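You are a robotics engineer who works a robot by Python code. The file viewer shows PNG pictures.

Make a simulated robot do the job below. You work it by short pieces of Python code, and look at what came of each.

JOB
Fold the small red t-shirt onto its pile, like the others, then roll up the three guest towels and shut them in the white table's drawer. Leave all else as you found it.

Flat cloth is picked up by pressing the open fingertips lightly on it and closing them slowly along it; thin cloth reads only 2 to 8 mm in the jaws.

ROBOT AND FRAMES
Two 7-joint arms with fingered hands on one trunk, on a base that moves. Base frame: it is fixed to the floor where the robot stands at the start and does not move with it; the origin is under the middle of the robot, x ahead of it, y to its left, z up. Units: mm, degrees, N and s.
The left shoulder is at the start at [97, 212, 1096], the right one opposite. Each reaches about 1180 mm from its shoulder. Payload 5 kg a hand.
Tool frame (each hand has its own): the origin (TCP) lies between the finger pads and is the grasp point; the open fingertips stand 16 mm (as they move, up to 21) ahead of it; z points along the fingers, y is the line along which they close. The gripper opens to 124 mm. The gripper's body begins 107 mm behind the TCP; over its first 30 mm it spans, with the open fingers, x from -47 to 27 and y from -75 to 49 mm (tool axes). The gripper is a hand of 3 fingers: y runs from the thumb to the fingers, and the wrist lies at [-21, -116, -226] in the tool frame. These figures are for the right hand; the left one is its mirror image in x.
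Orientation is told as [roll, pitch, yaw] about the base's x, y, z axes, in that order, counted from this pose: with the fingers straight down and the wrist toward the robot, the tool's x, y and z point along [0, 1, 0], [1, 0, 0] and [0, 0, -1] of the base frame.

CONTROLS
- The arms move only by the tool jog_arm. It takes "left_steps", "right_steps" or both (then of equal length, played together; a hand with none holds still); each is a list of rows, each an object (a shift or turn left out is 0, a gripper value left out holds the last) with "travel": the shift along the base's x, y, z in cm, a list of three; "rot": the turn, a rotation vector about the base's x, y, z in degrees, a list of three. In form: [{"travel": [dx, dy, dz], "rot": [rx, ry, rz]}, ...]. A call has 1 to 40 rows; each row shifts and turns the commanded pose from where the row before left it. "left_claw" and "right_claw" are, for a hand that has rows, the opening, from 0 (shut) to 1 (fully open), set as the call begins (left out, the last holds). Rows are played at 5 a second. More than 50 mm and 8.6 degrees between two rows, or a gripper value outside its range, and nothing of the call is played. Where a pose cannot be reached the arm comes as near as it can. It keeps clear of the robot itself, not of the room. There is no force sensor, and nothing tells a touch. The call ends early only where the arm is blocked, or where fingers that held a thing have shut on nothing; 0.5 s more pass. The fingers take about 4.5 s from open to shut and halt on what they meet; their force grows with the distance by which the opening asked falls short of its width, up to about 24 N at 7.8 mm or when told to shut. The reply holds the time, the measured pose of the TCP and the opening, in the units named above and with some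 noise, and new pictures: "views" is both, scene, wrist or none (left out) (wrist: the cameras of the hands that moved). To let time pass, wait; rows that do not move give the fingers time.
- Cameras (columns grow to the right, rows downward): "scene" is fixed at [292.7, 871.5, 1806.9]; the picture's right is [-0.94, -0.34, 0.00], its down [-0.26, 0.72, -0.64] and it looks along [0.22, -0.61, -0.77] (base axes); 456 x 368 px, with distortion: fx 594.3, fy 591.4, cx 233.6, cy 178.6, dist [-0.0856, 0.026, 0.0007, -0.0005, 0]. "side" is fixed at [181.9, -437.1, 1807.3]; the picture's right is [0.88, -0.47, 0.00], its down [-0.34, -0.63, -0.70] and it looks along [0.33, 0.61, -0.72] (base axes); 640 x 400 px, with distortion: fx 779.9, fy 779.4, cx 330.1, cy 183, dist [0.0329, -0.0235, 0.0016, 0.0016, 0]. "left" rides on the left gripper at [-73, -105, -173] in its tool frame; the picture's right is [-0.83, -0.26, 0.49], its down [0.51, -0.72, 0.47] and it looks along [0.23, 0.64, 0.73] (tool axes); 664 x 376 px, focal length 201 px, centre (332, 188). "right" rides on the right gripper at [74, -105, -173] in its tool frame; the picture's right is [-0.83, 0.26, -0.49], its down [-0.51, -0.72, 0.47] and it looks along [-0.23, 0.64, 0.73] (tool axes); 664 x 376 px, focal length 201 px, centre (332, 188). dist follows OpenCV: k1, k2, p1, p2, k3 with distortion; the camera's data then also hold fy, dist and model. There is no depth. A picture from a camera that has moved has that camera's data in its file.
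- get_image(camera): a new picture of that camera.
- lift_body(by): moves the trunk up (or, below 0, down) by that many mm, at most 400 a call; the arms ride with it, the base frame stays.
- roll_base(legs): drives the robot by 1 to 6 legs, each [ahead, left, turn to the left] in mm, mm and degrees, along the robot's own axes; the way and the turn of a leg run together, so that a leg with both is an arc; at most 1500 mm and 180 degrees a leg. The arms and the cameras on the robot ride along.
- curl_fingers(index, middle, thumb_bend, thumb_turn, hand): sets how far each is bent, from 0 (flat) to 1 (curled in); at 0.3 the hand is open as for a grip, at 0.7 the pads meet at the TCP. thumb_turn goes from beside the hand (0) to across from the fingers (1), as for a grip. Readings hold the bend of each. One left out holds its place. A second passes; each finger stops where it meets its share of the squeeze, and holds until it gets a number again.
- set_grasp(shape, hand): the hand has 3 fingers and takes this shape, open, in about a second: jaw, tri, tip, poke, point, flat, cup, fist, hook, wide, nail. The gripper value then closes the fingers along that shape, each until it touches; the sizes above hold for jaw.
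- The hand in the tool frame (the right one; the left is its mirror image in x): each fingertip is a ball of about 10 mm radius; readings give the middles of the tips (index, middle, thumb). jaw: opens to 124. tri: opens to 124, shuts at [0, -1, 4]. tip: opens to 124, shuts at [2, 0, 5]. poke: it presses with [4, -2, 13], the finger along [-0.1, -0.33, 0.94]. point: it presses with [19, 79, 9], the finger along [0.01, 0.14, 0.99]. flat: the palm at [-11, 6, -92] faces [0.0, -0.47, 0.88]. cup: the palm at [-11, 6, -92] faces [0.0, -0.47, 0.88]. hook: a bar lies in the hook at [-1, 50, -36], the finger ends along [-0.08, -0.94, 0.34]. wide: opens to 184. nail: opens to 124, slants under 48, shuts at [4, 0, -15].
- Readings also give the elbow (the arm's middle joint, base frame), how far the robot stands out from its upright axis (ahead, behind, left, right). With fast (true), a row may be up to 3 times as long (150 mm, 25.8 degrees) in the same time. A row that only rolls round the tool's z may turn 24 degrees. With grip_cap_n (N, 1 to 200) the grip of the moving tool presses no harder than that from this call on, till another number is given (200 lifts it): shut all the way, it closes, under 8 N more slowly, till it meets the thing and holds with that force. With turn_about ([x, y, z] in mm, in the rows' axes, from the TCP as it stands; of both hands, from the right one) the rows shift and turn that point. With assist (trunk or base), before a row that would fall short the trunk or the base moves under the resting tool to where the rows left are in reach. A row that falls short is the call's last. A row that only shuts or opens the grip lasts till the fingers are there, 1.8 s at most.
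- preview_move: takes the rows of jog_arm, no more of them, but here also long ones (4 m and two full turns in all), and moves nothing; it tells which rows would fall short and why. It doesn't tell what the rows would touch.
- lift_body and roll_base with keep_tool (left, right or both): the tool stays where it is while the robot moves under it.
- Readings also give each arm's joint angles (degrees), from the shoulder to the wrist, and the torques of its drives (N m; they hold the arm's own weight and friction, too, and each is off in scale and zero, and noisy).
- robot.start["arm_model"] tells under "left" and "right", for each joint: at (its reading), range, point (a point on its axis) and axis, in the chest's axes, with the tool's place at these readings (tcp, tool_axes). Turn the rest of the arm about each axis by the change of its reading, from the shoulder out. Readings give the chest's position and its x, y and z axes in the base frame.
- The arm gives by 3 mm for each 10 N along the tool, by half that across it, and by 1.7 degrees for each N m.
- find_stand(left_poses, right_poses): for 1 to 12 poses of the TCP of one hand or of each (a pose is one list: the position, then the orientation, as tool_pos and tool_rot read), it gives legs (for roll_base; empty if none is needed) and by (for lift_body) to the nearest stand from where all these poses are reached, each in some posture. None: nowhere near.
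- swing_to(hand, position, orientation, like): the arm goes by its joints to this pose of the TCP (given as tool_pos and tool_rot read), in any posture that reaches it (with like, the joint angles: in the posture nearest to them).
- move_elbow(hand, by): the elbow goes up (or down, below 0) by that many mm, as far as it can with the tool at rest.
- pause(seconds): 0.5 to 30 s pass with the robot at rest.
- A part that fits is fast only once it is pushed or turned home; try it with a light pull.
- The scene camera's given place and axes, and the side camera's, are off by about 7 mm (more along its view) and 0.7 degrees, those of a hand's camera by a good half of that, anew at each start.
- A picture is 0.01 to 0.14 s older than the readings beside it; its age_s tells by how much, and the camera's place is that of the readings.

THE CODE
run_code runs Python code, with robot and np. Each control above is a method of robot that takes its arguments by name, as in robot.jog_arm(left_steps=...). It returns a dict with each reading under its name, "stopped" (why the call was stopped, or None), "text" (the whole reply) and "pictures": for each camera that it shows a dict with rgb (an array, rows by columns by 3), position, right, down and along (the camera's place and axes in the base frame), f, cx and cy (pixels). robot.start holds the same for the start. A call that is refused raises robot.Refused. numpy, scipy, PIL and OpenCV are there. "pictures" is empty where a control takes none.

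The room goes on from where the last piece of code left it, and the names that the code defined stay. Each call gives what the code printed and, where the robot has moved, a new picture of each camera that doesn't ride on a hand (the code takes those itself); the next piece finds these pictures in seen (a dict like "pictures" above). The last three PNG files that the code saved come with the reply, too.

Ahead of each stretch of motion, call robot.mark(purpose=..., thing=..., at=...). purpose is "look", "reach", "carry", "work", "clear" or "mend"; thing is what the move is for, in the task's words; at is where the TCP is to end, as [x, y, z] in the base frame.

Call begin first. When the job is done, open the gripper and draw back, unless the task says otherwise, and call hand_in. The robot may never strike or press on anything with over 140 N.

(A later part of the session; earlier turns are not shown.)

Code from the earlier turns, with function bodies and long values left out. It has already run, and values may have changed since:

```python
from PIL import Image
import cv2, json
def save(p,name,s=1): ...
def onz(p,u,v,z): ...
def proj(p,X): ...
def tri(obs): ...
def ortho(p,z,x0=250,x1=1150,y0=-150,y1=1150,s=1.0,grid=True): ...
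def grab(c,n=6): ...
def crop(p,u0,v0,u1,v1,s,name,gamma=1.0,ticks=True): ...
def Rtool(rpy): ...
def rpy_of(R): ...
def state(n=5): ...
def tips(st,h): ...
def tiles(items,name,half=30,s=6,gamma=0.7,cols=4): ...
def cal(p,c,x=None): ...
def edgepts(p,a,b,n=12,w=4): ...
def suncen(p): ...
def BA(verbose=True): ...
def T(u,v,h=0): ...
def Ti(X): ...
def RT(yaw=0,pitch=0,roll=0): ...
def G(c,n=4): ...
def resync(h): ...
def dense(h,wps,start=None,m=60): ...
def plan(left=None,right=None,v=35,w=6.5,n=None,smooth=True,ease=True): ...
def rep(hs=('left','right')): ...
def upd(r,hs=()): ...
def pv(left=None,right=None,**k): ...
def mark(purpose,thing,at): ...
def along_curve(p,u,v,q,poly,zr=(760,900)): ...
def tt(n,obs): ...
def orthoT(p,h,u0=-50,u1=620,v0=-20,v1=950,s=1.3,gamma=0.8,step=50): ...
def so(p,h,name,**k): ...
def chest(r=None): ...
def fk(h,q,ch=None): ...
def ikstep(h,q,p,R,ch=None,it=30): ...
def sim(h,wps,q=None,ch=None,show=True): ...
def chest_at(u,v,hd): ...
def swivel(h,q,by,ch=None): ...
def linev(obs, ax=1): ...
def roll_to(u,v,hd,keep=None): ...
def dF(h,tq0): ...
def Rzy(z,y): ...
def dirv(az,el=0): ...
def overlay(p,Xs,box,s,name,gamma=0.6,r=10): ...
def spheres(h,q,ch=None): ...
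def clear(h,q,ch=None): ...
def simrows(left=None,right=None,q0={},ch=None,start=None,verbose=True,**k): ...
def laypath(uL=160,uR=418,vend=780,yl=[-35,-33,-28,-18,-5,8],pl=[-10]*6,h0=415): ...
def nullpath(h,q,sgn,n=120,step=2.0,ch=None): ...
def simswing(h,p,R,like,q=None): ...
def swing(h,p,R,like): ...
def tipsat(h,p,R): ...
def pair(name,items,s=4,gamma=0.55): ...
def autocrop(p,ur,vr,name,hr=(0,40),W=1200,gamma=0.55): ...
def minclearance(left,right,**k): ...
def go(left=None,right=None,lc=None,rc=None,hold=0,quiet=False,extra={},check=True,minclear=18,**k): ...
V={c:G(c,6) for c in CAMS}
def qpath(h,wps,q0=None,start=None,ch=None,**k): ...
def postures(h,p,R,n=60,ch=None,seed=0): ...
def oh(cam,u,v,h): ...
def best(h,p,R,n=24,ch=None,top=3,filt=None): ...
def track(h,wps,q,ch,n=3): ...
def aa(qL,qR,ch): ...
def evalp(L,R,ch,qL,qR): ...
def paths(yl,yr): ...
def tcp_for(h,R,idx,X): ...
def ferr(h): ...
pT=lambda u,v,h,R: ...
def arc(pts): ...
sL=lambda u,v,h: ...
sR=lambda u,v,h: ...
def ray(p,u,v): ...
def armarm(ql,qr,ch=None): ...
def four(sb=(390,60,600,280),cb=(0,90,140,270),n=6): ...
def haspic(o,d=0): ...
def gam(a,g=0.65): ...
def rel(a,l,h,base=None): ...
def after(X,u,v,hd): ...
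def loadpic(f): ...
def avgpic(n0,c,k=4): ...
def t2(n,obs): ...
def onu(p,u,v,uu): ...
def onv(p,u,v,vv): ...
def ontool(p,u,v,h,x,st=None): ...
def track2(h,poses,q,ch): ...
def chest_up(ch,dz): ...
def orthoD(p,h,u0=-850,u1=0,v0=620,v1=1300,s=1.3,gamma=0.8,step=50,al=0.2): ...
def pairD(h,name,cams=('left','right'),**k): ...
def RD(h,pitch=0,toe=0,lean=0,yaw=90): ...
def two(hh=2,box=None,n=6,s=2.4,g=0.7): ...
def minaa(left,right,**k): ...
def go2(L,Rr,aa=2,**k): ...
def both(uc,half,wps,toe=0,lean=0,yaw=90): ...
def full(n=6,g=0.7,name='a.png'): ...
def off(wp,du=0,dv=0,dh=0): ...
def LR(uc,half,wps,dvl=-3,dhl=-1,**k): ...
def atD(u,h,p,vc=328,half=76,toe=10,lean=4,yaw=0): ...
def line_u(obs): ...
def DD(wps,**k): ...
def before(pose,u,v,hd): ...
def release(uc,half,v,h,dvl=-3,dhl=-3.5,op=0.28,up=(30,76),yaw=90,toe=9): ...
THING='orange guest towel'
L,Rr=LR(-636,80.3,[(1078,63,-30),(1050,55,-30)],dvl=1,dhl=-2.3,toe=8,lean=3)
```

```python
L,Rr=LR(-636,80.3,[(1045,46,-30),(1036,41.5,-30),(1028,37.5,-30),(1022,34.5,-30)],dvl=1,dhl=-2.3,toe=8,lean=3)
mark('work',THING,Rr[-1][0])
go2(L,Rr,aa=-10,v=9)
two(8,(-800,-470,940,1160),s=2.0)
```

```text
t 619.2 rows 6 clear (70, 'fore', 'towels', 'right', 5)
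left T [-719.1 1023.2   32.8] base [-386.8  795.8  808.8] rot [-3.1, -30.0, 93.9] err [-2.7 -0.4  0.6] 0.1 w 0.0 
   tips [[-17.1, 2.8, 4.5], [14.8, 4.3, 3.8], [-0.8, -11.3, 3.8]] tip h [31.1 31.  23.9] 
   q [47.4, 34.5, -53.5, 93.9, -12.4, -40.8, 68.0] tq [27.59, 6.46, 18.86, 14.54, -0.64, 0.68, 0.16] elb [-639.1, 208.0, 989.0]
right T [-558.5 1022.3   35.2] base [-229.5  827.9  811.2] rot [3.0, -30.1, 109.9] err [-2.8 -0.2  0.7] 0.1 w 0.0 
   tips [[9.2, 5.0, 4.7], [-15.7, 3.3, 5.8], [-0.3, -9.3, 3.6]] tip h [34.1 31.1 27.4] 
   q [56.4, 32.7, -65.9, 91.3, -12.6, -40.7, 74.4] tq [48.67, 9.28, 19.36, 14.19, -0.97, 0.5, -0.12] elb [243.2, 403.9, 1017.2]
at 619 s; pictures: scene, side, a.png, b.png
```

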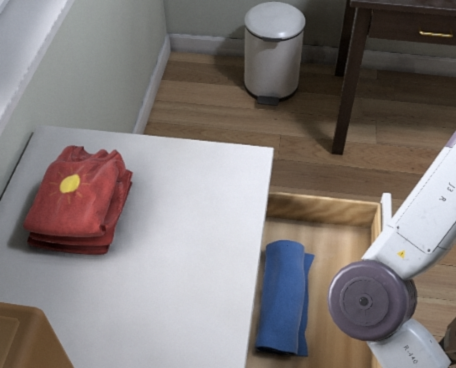

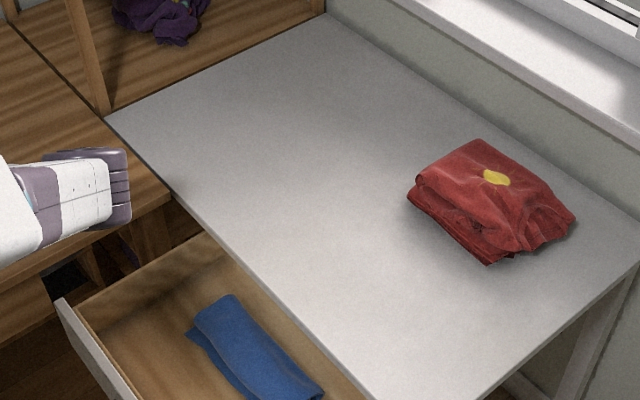

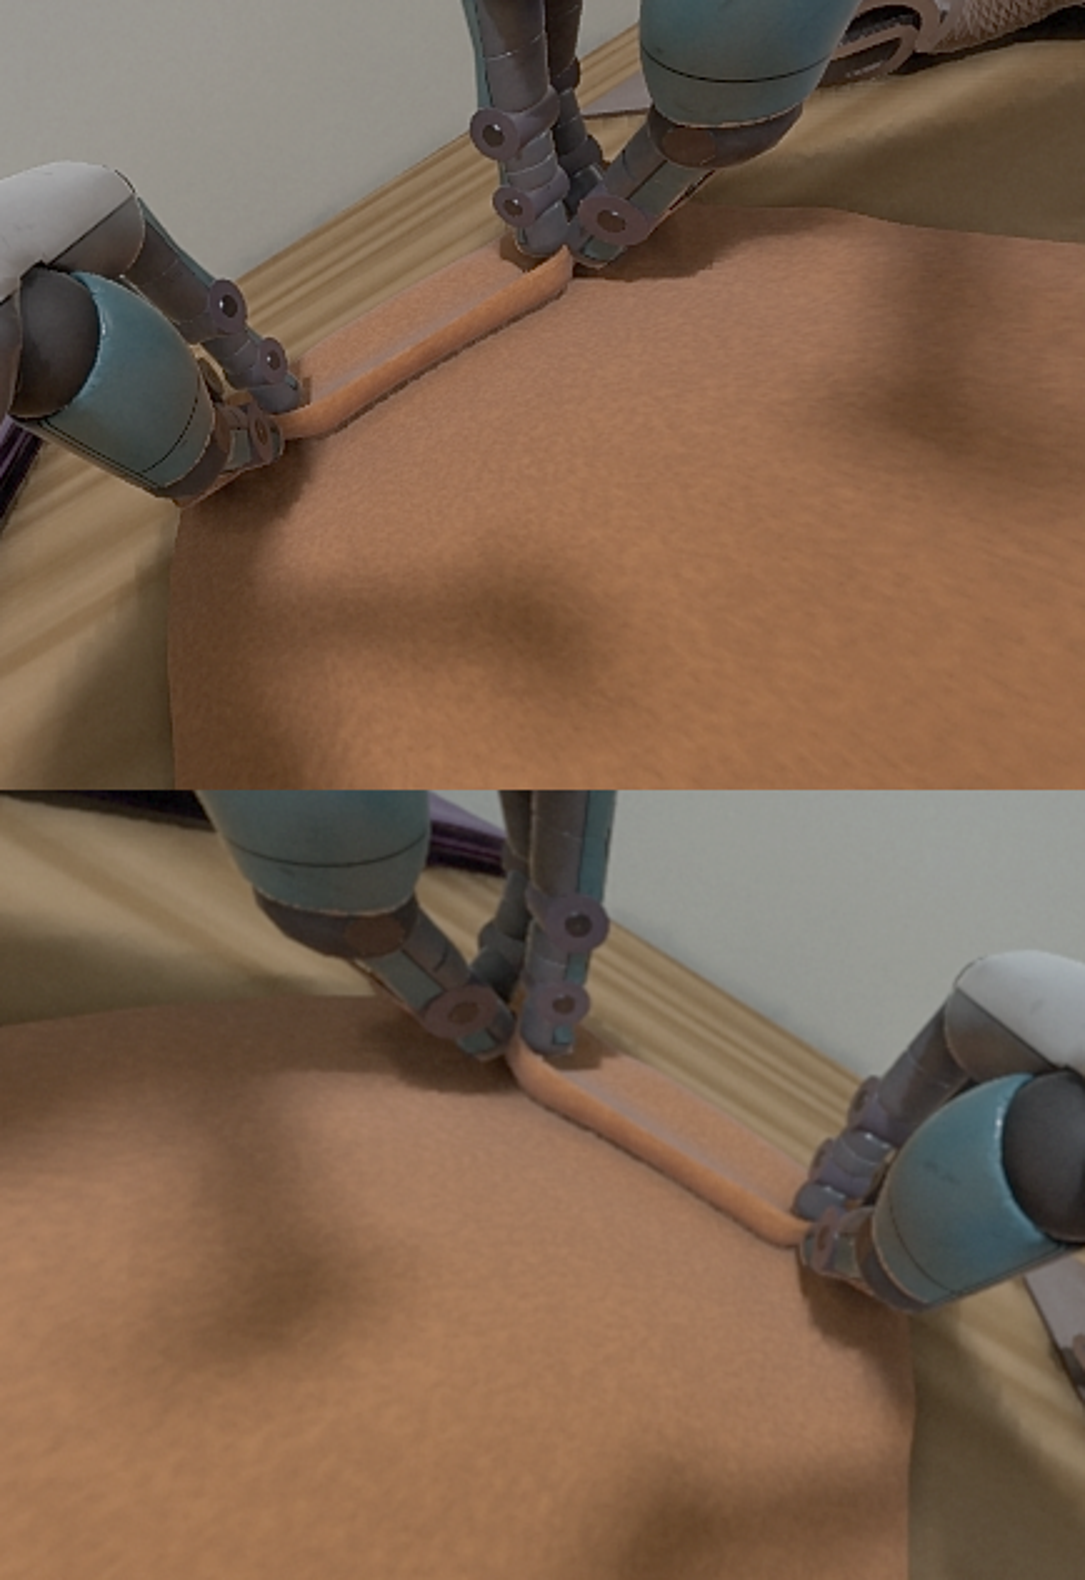

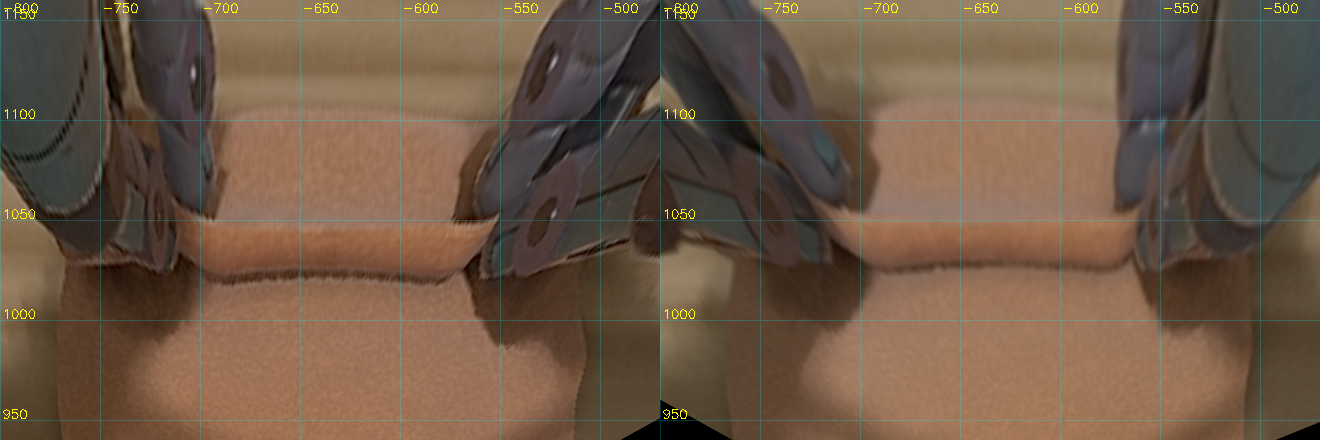

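```python
mark('work',THING,T(-556,993,37))
release(-636,80,1022,35,dvl=0,dhl=-2.5,op=0.26,up=(42,74),toe=8)
two(16,(-800,-470,920,1120),s=2.0)
```

```text
t 623.4 rows 6 clear (94, 'hand', 'desk', 'left', 0)
left T [-717.9 1035.8   72.4] base [-388.3  808.4  848.4] rot [-3.5, 7.0, 93.9] err [-1.9 -0.6  0.9] 0.1 w 31.6 
   tips [[-8.7, 25.8, 5.6], [14.5, 24.7, 5.0], [0.2, -27.3, 2.8]] tip h [64.2 63.6 72.9] 
   q [69.5, 31.3, -61.3, 82.2, 41.5, -66.5, 41.5] tq [36.18, 3.33, 21.17, 10.12, -0.22, 1.02, 0.15] elb [-633.0, 332.0, 1088.0]
right T [-557.3 1036.7   74.1] base [-231.3  842.2  850.1] rot [3.8, 6.9, 109.8] err [-1.5  0.4  0.1] 0.3 w 31.6 
   tips [[8.4, 25.1, 5.4], [-15.7, 26.1, 3.3], [0.2, -26.6, 3.6]] tip h [66.3 66.7 73.7] 
   q [77.9, 27.5, -74.1, 78.4, 47.3, -61.2, 44.0] tq [63.13, 4.58, 21.77, 9.95, -0.38, 0.94, -0.31] elb [185.0, 507.0, 1128.2]
at 623 s; pictures: scene, side, a.png, b.png
```

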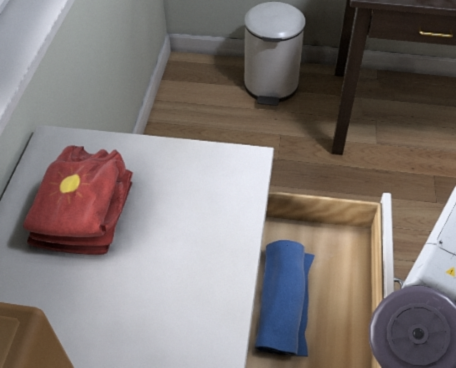

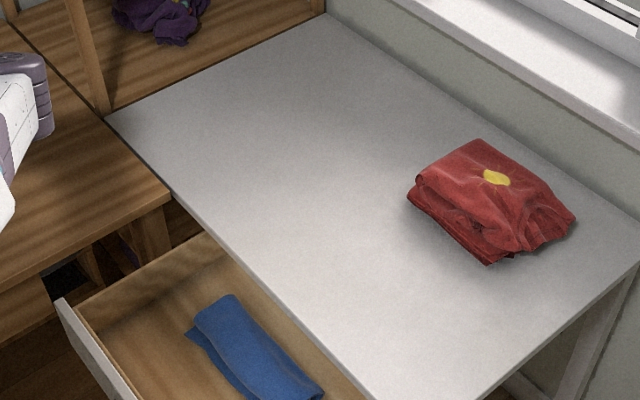

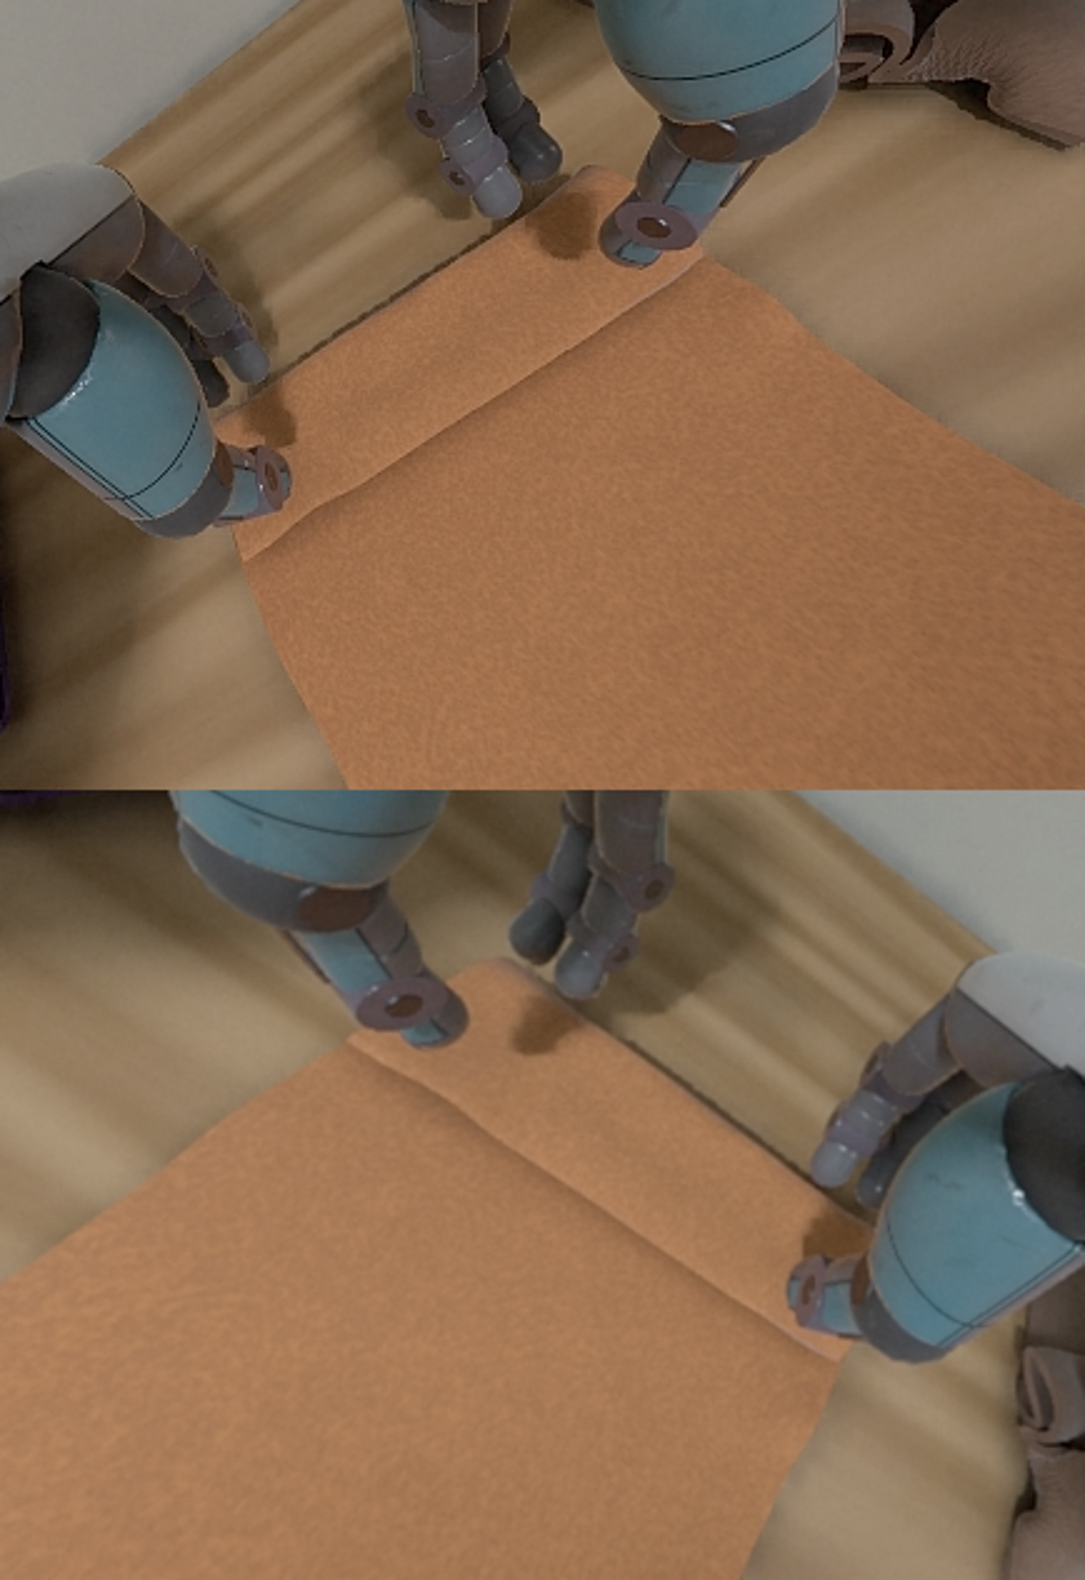

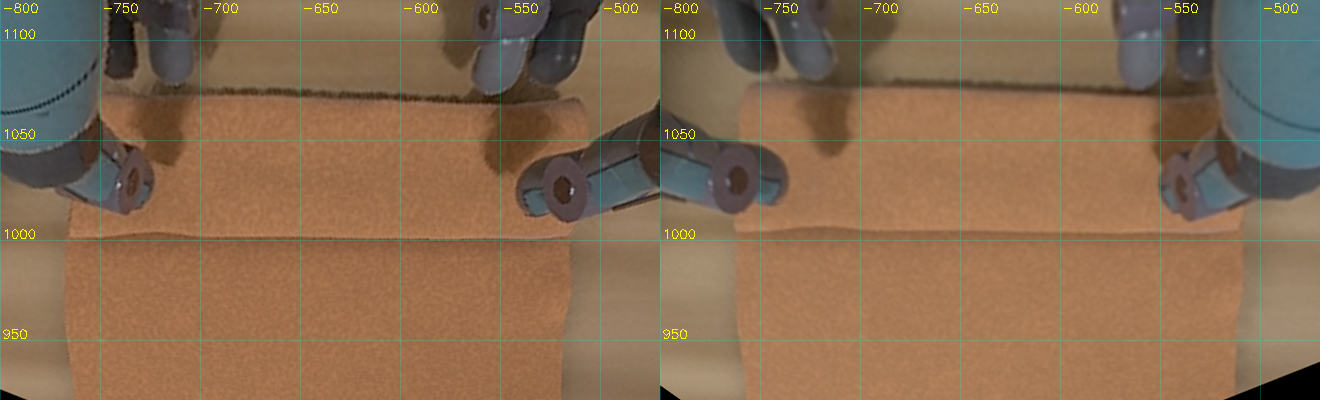

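```python
for c in ['left','right']: V[c]=G(c,20)
def z(c,x0,x1,y0,y1,k=9,g=0.8): return cv2.resize(gam(V[c]['rgb'][y0:y1,x0:x1],g),None,fx=k,fy=k,interpolation=cv2.INTER_CUBIC)
a=np.hstack([z('left',310,390,235,305),z('left',455,535,115,185)]);b=np.hstack([z('right',120,200,120,190),z('right',290,370,240,310)])
Image.fromarray(np.vstack([a,b])).save('a.png')
Image.fromarray(gam(np.vstack([V['left']['rgb'],V['right']['rgb']]),0.7)).resize((1328,1504),Image.BICUBIC).save('b.png')
```

```text
at 623 s; pictures: a.png, b.png
```

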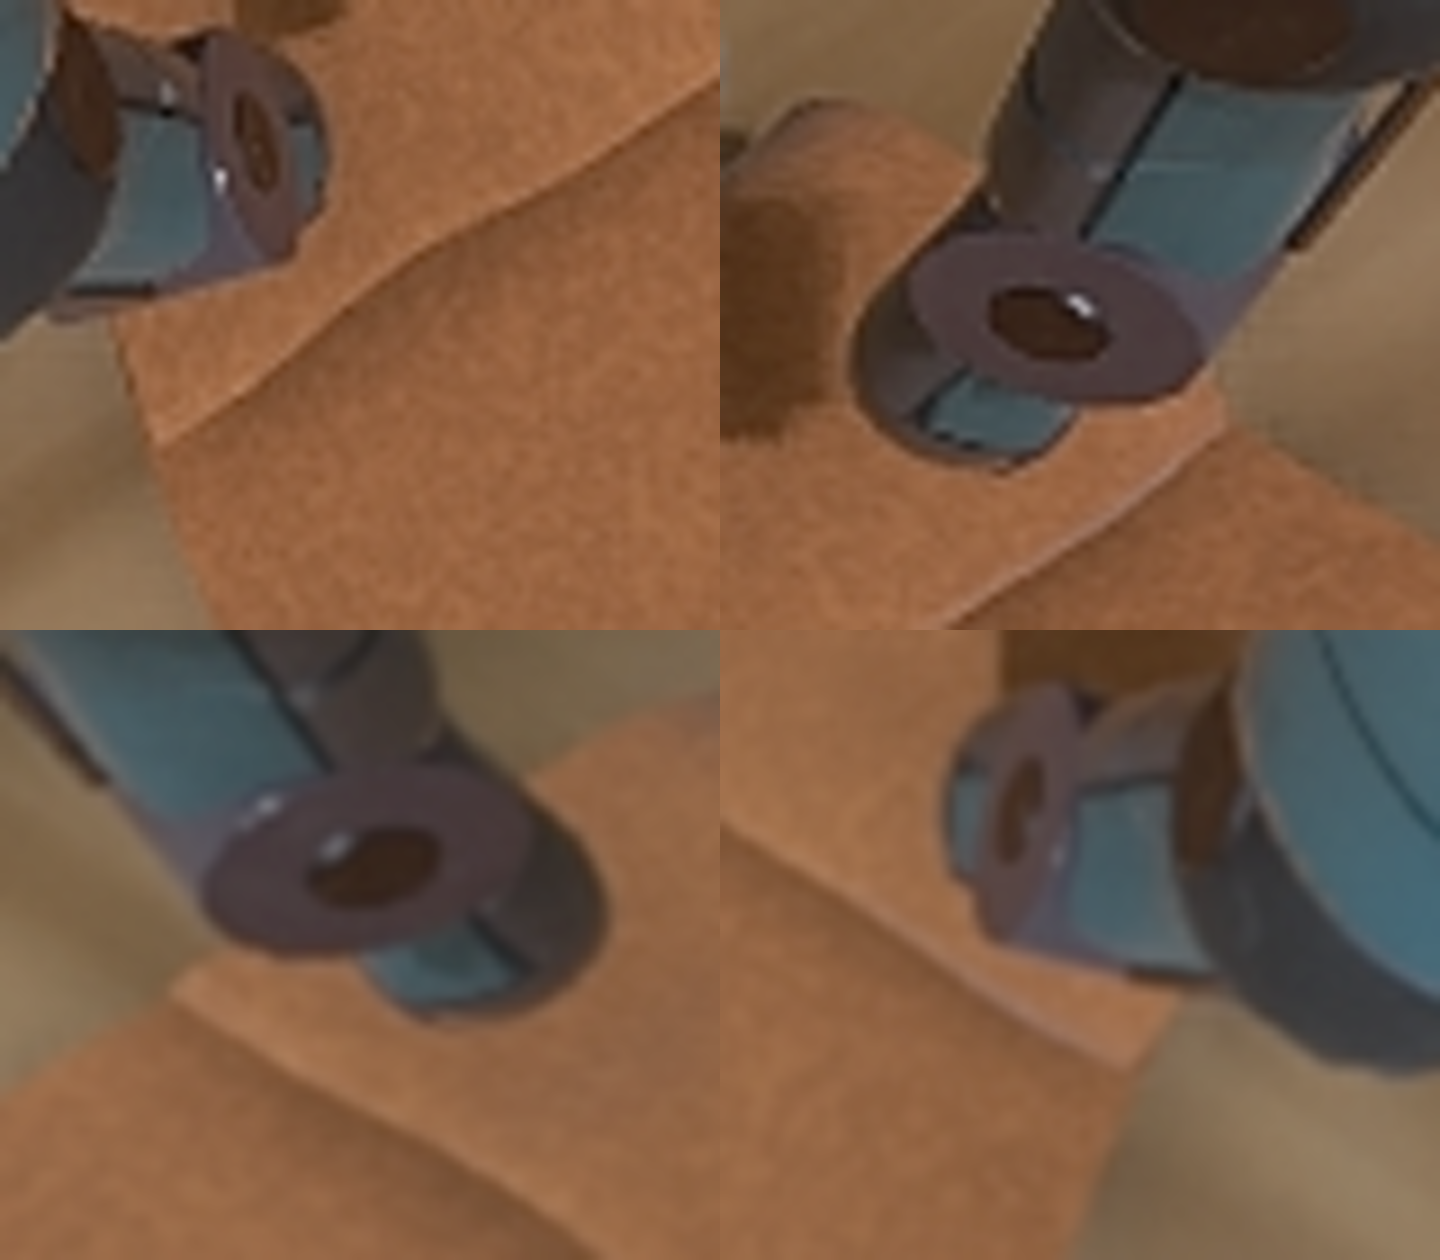

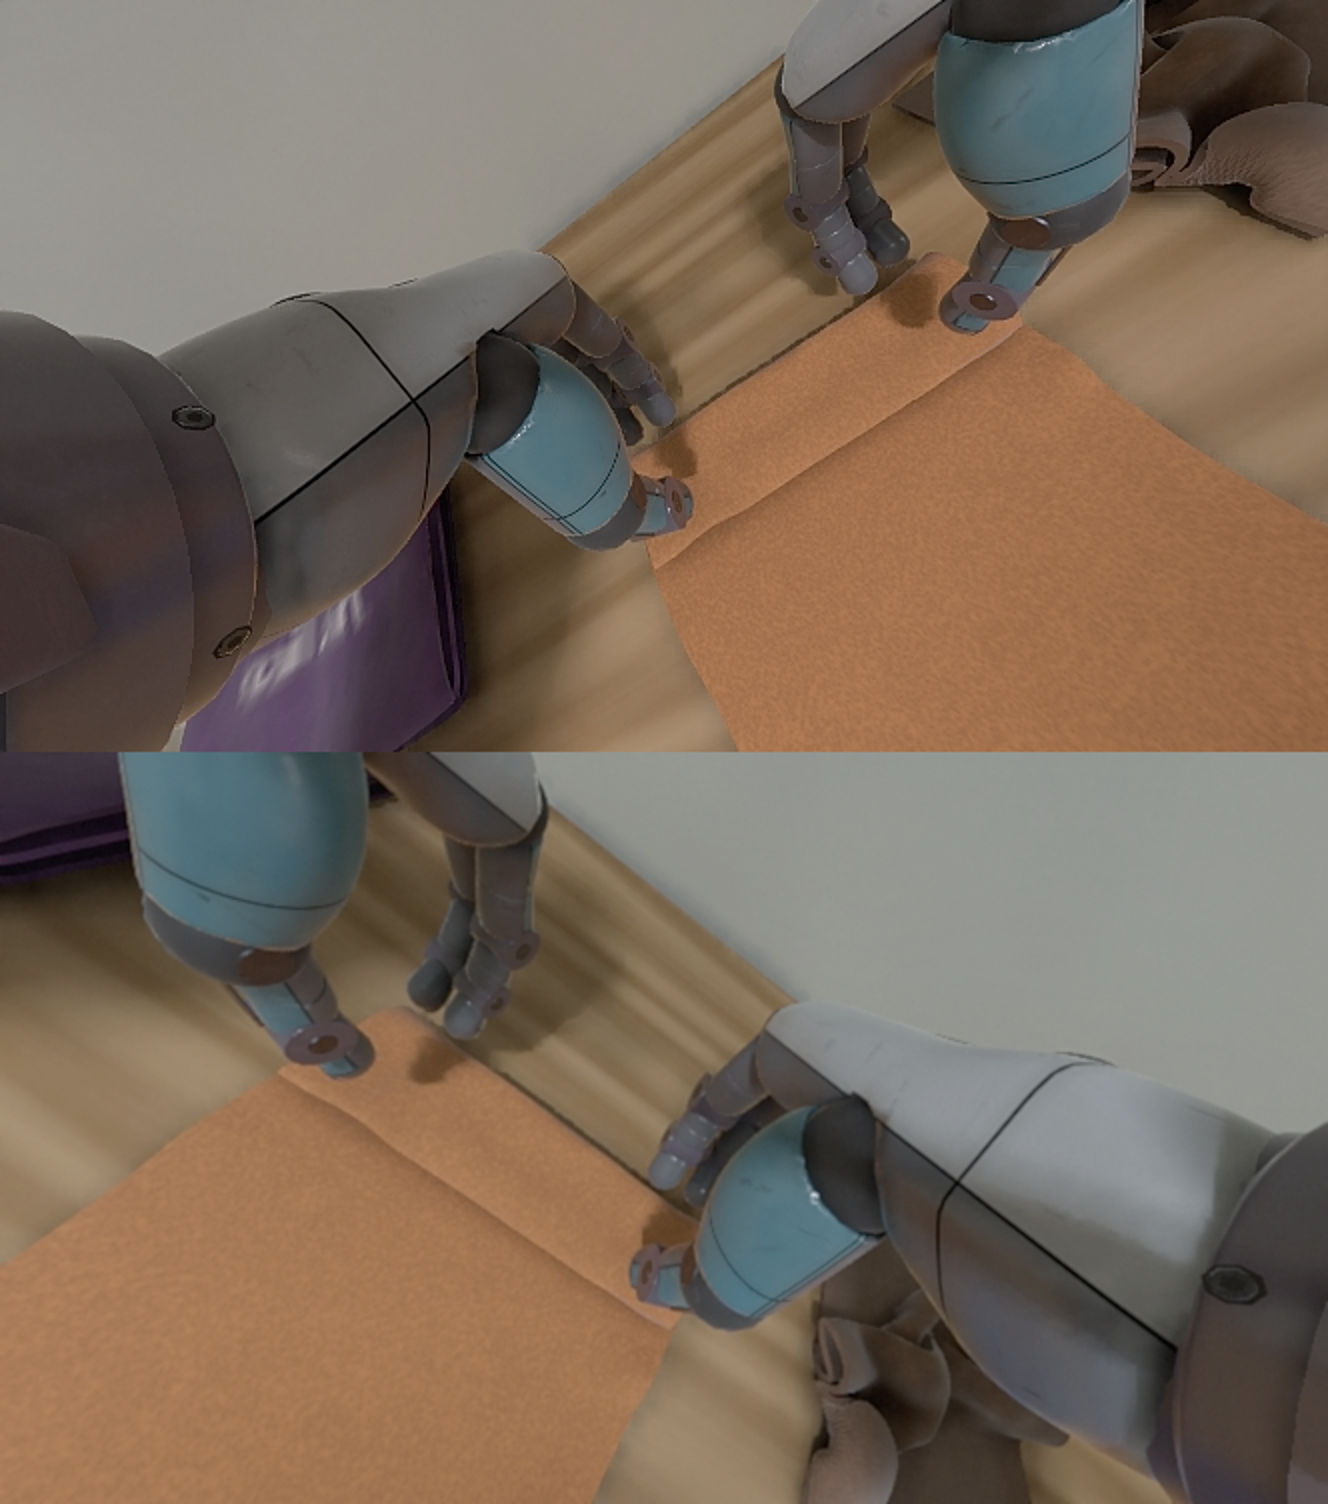

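```python
L,Rr=LR(-639,77,[(995,66,0),(979,44,-7),(978.5,22,-8)],dvl=-1.5,dhl=-2.7,toe=11,lean=2.6)
print(minaa(L,Rr))
mark('reach',THING,Rr[-1][0])
go2(L,Rr,aa=-10,lc=0.03,rc=0.03,n=8)
two(12,(-800,-470,920,1120),s=2.0)
```

```text
(5, 'cam', 'cam')
t 625.5 rows 8 clear (76, 'hand', 'desk', 'left', 7)
left T [-718.6  976.5   21. ] base [-376.8  750.2  797. ] rot [-2.7, -7.7, 90.8] err [-2.5 -1.   1.7] 0.3 w 3.4 
   tips [[-9.3, 11.3, 4.1], [16.7, 10.6, 3.1], [0.1, -10.8, 2.3]] tip h [18.9 18.6 17.3] 
   q [57.5, 37.7, -61.9, 95.5, 20.8, -54.0, 52.5] tq [28.46, 6.19, 18.89, 11.19, -0.24, 0.86, 0.12] elb [-666.2, 248.8, 1043.9]
right T [-563.8  978.2   23.5] base [-225.6  783.6  799.5] rot [2.5, -8.1, 113.0] err [-1.7 -0.7  1.5] 0.2 w 3.7 
   tips [[9.7, 10.1, 5.0], [-14.9, 12.2, 5.5], [0.1, -10.8, 2.6]] tip h [20.4 19.1 19.4] 
   q [67.8, 34.2, -75.7, 92.5, 22.4, -51.0, 58.2] tq [48.22, 9.62, 18.31, 10.66, -0.5, 0.45, -0.35] elb [243.9, 454.0, 1080.1]
at 626 s; pictures: scene, side, a.png, b.png
```

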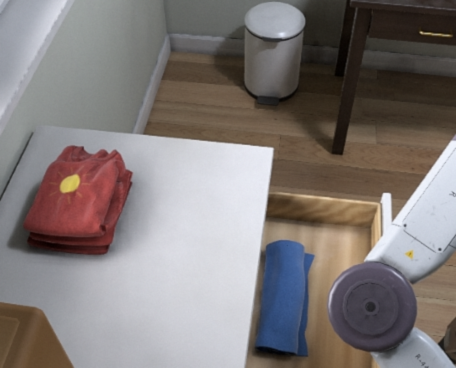

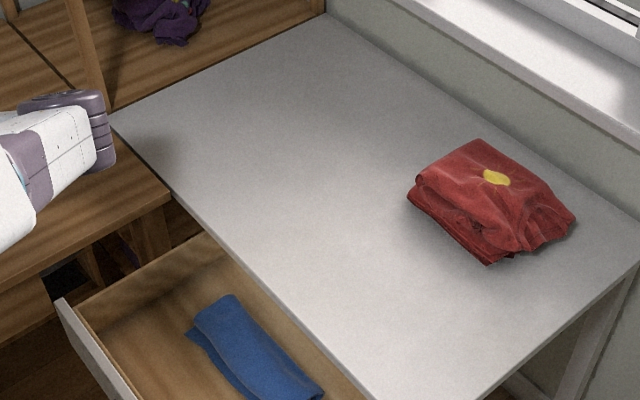

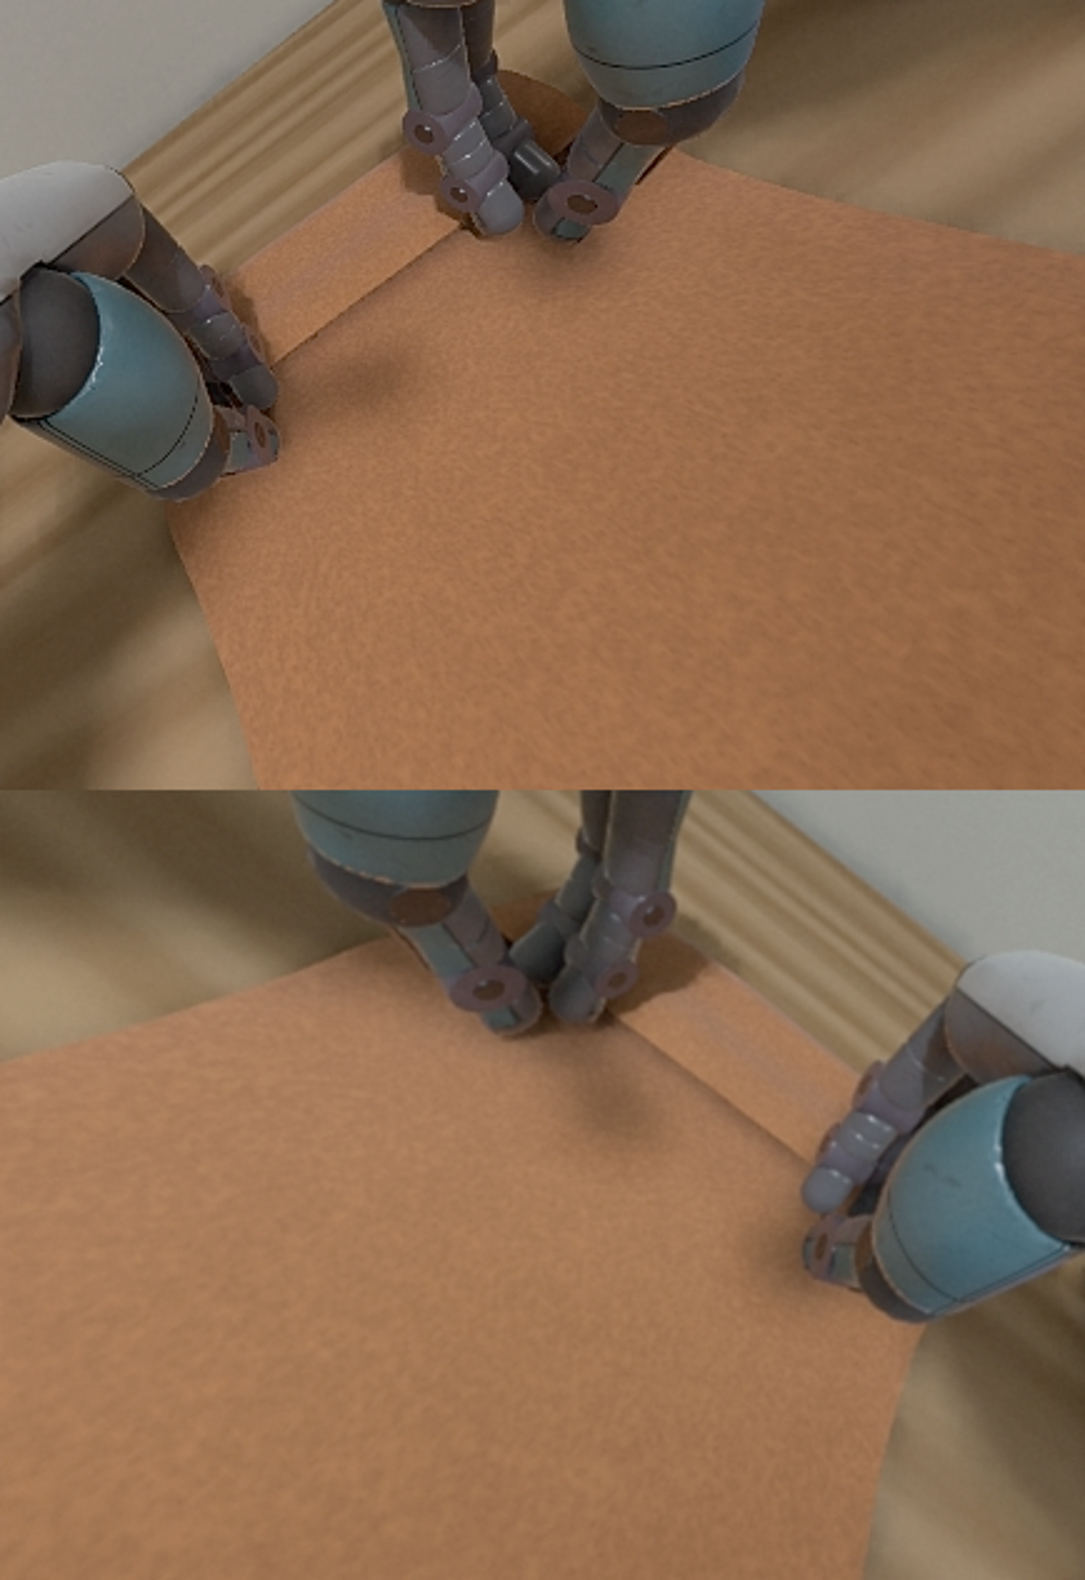

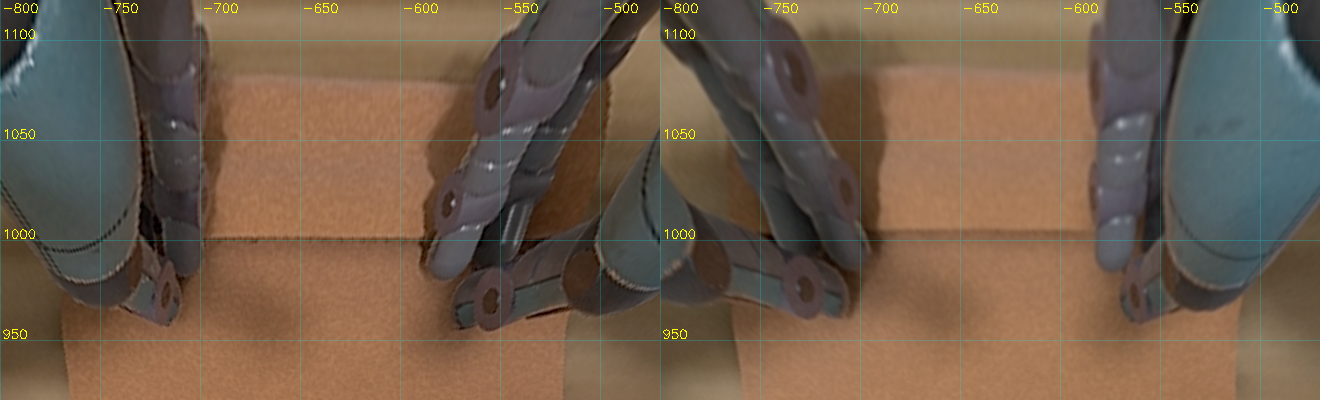

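```python
wps=[(978.5+3*(i+1),22,p) for i,p in enumerate([-6.5,-5.3,-4.5,-3.9,-3.4,-3.1,-2.8,-2.6])]
L,Rr=LR(-639,77,wps,dvl=-1.5,dhl=-2.7,toe=11,lean=2.6)
mark('work',THING,Rr[-1][0])
go2(L,Rr,aa=-10,lc=0.4,rc=0.4,n=8,ease=False,v=3,w=8)
two(12,(-800,-470,920,1140),s=2.0)
```

```text
t 627.7 rows 8 clear (74, 'hand', 'desk', 'left', 2)
left T [-717.4 1001.3   20.2] base [-380.7  774.7  796.2] rot [-2.9, -2.5, 90.8] err [-1.4  0.   0.9] 0.3 w 28.5 
   tips [[-7.1, 19.5, 4.3], [15.5, 21.8, 4.0], [-0.8, -24.6, 2.9]] tip h [17.1 16.4 16.3] 
   q [61.4, 35.1, -62.4, 89.5, 29.1, -56.0, 47.0] tq [31.94, 5.39, 20.43, 11.12, -0.36, 0.96, 0.12] elb [-651.9, 279.0, 1054.2]
right T [-563.5 1002.8   22.6] base [-230.4  807.7  798.6] rot [2.6, -2.6, 112.9] err [-1.6 -0.1  0.6] 0.1 w 24.2 
   tips [[9.4, 15.6, 3.9], [-15.9, 17.4, 3.6], [0.3, -21.9, 1.9]] tip h [19.8 19.1 19.7] 
   q [71.3, 31.3, -76.3, 86.2, 32.0, -52.3, 52.0] tq [53.76, 8.59, 20.0, 10.57, -0.51, 0.45, -0.27] elb [218.9, 473.9, 1093.0]
at 628 s; pictures: scene, side, a.png, b.png
```

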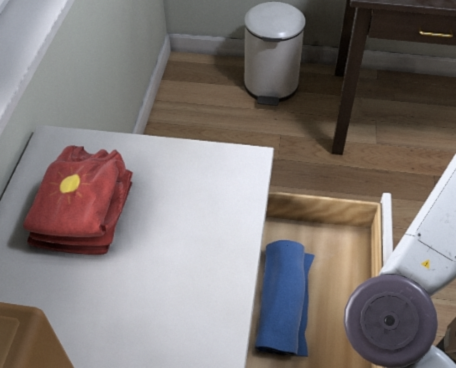

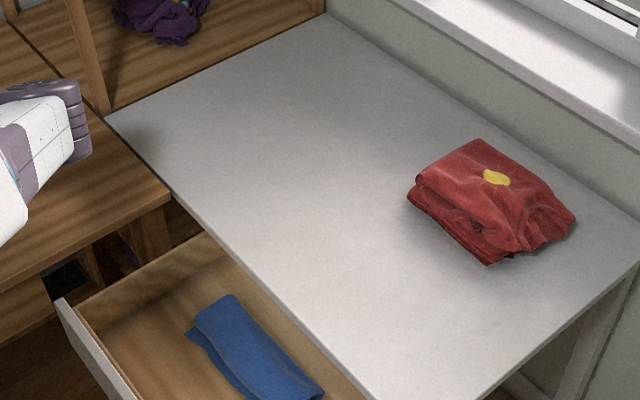

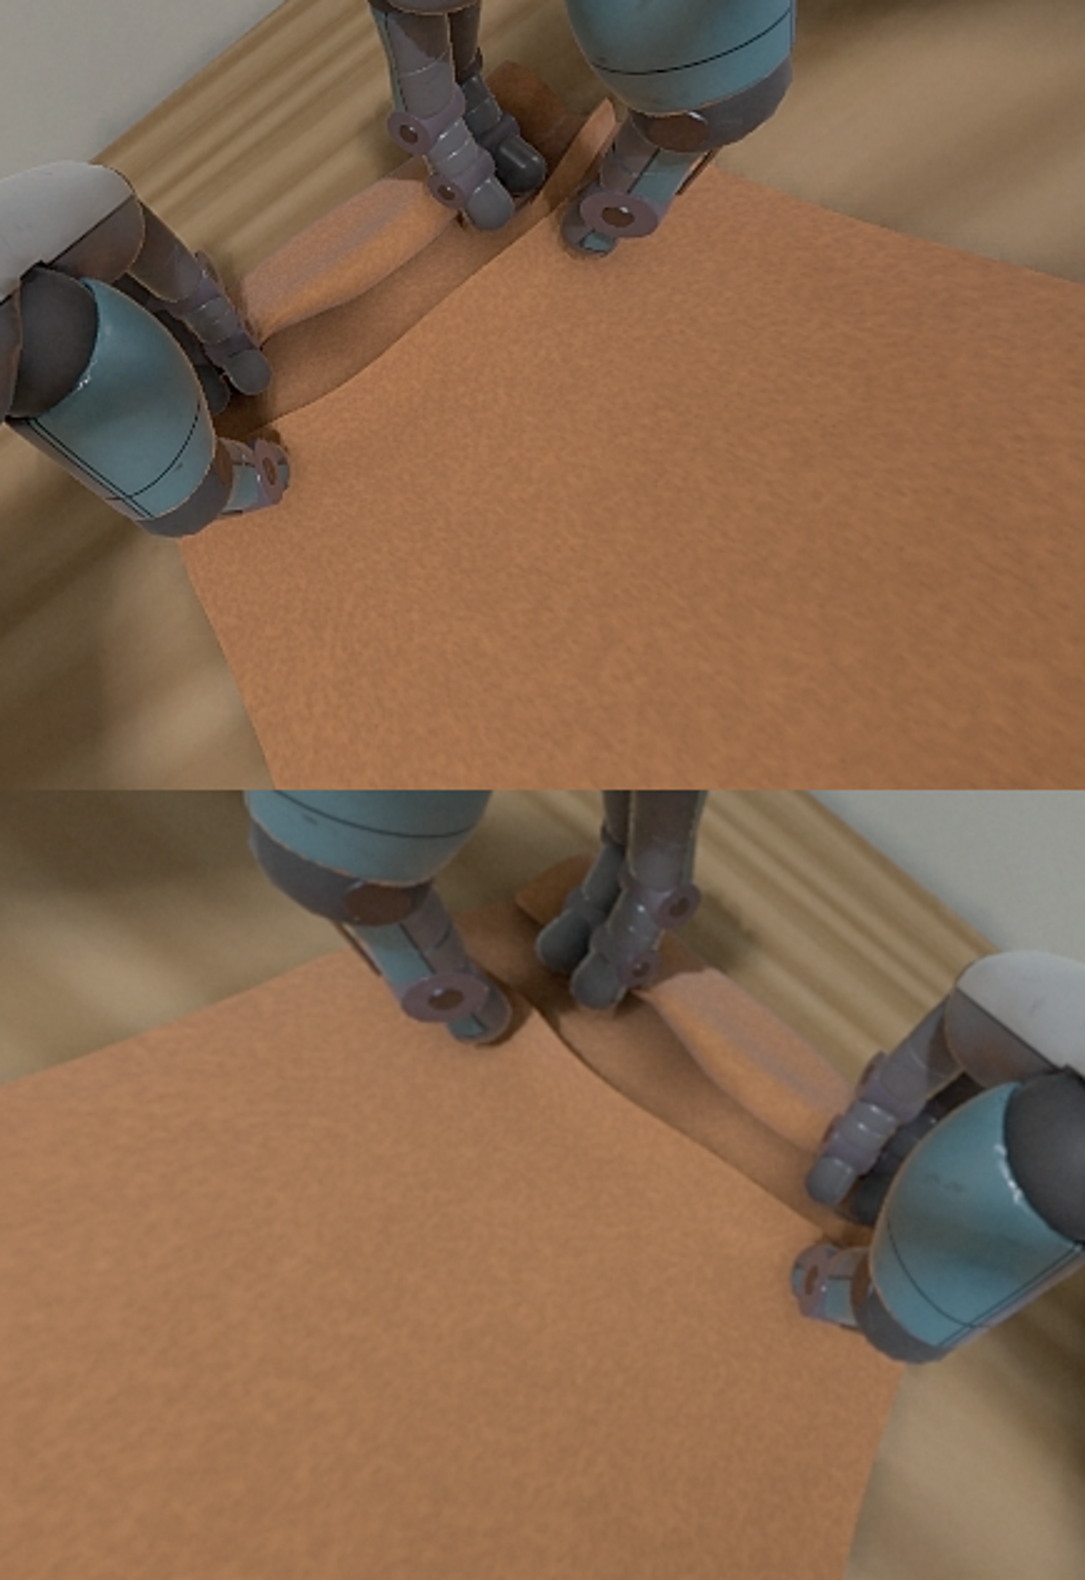

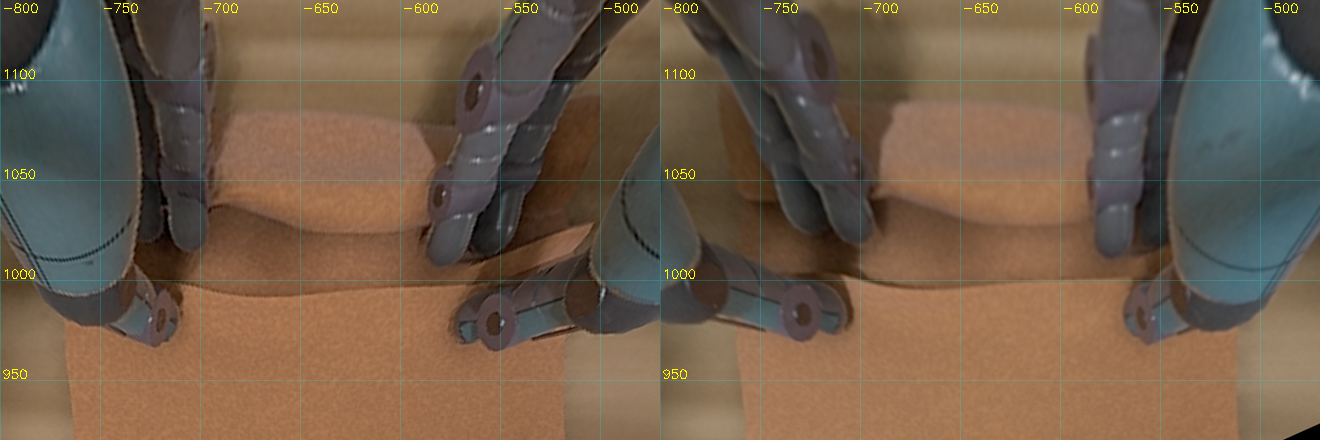

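```python
L,Rr=LR(-639,78,[(1004,44,0),(1040,72,7)],dvl=-1,dhl=-2.7,toe=10,lean=3)
mark('reach',THING,Rr[-1][0])
go2(L,Rr,aa=-10,lc=0.27,rc=0.27,v=16)
two(14,(-800,-470,920,1140),s=2.0)
```

```text
t 629.5 rows 6 clear (80, 'hand', 'desk', 'left', 0)
left T [-719.2 1039.3   70.5] base [-390.2  811.5  846.5] rot [-3.3, 7.1, 91.9] err [-2.2 -0.2  1.2] 0.3 w 32.2 
   tips [[-8.0, 25.7, 4.8], [16.0, 25.9, 3.7], [-0.6, -27.4, 4.4]] tip h [63.  62.7 69.6] 
   q [70.1, 31.3, -62.0, 81.1, 43.2, -65.3, 38.9] tq [36.9, 3.74, 20.98, 9.82, -0.12, 1.12, 0.09] elb [-632.9, 334.0, 1092.1]
right T [-563.1 1040.8   72.5] base [-237.8  845.   848.5] rot [3.0, 7.1, 112.0] err [-2.2  0.3  0.5] 0.2 w 31.6 
   tips [[8.5, 27.0, 5.0], [-15.8, 25.7, 5.7], [0.6, -27.7, 4.8]] tip h [64.6 62.9 71.2] 
   q [79.1, 26.7, -75.8, 76.9, 48.8, -60.1, 41.7] tq [62.97, 5.44, 21.56, 9.65, -0.34, 0.88, -0.25] elb [178.1, 512.1, 1134.1]
at 630 s; pictures: scene, side, a.png, b.png
```

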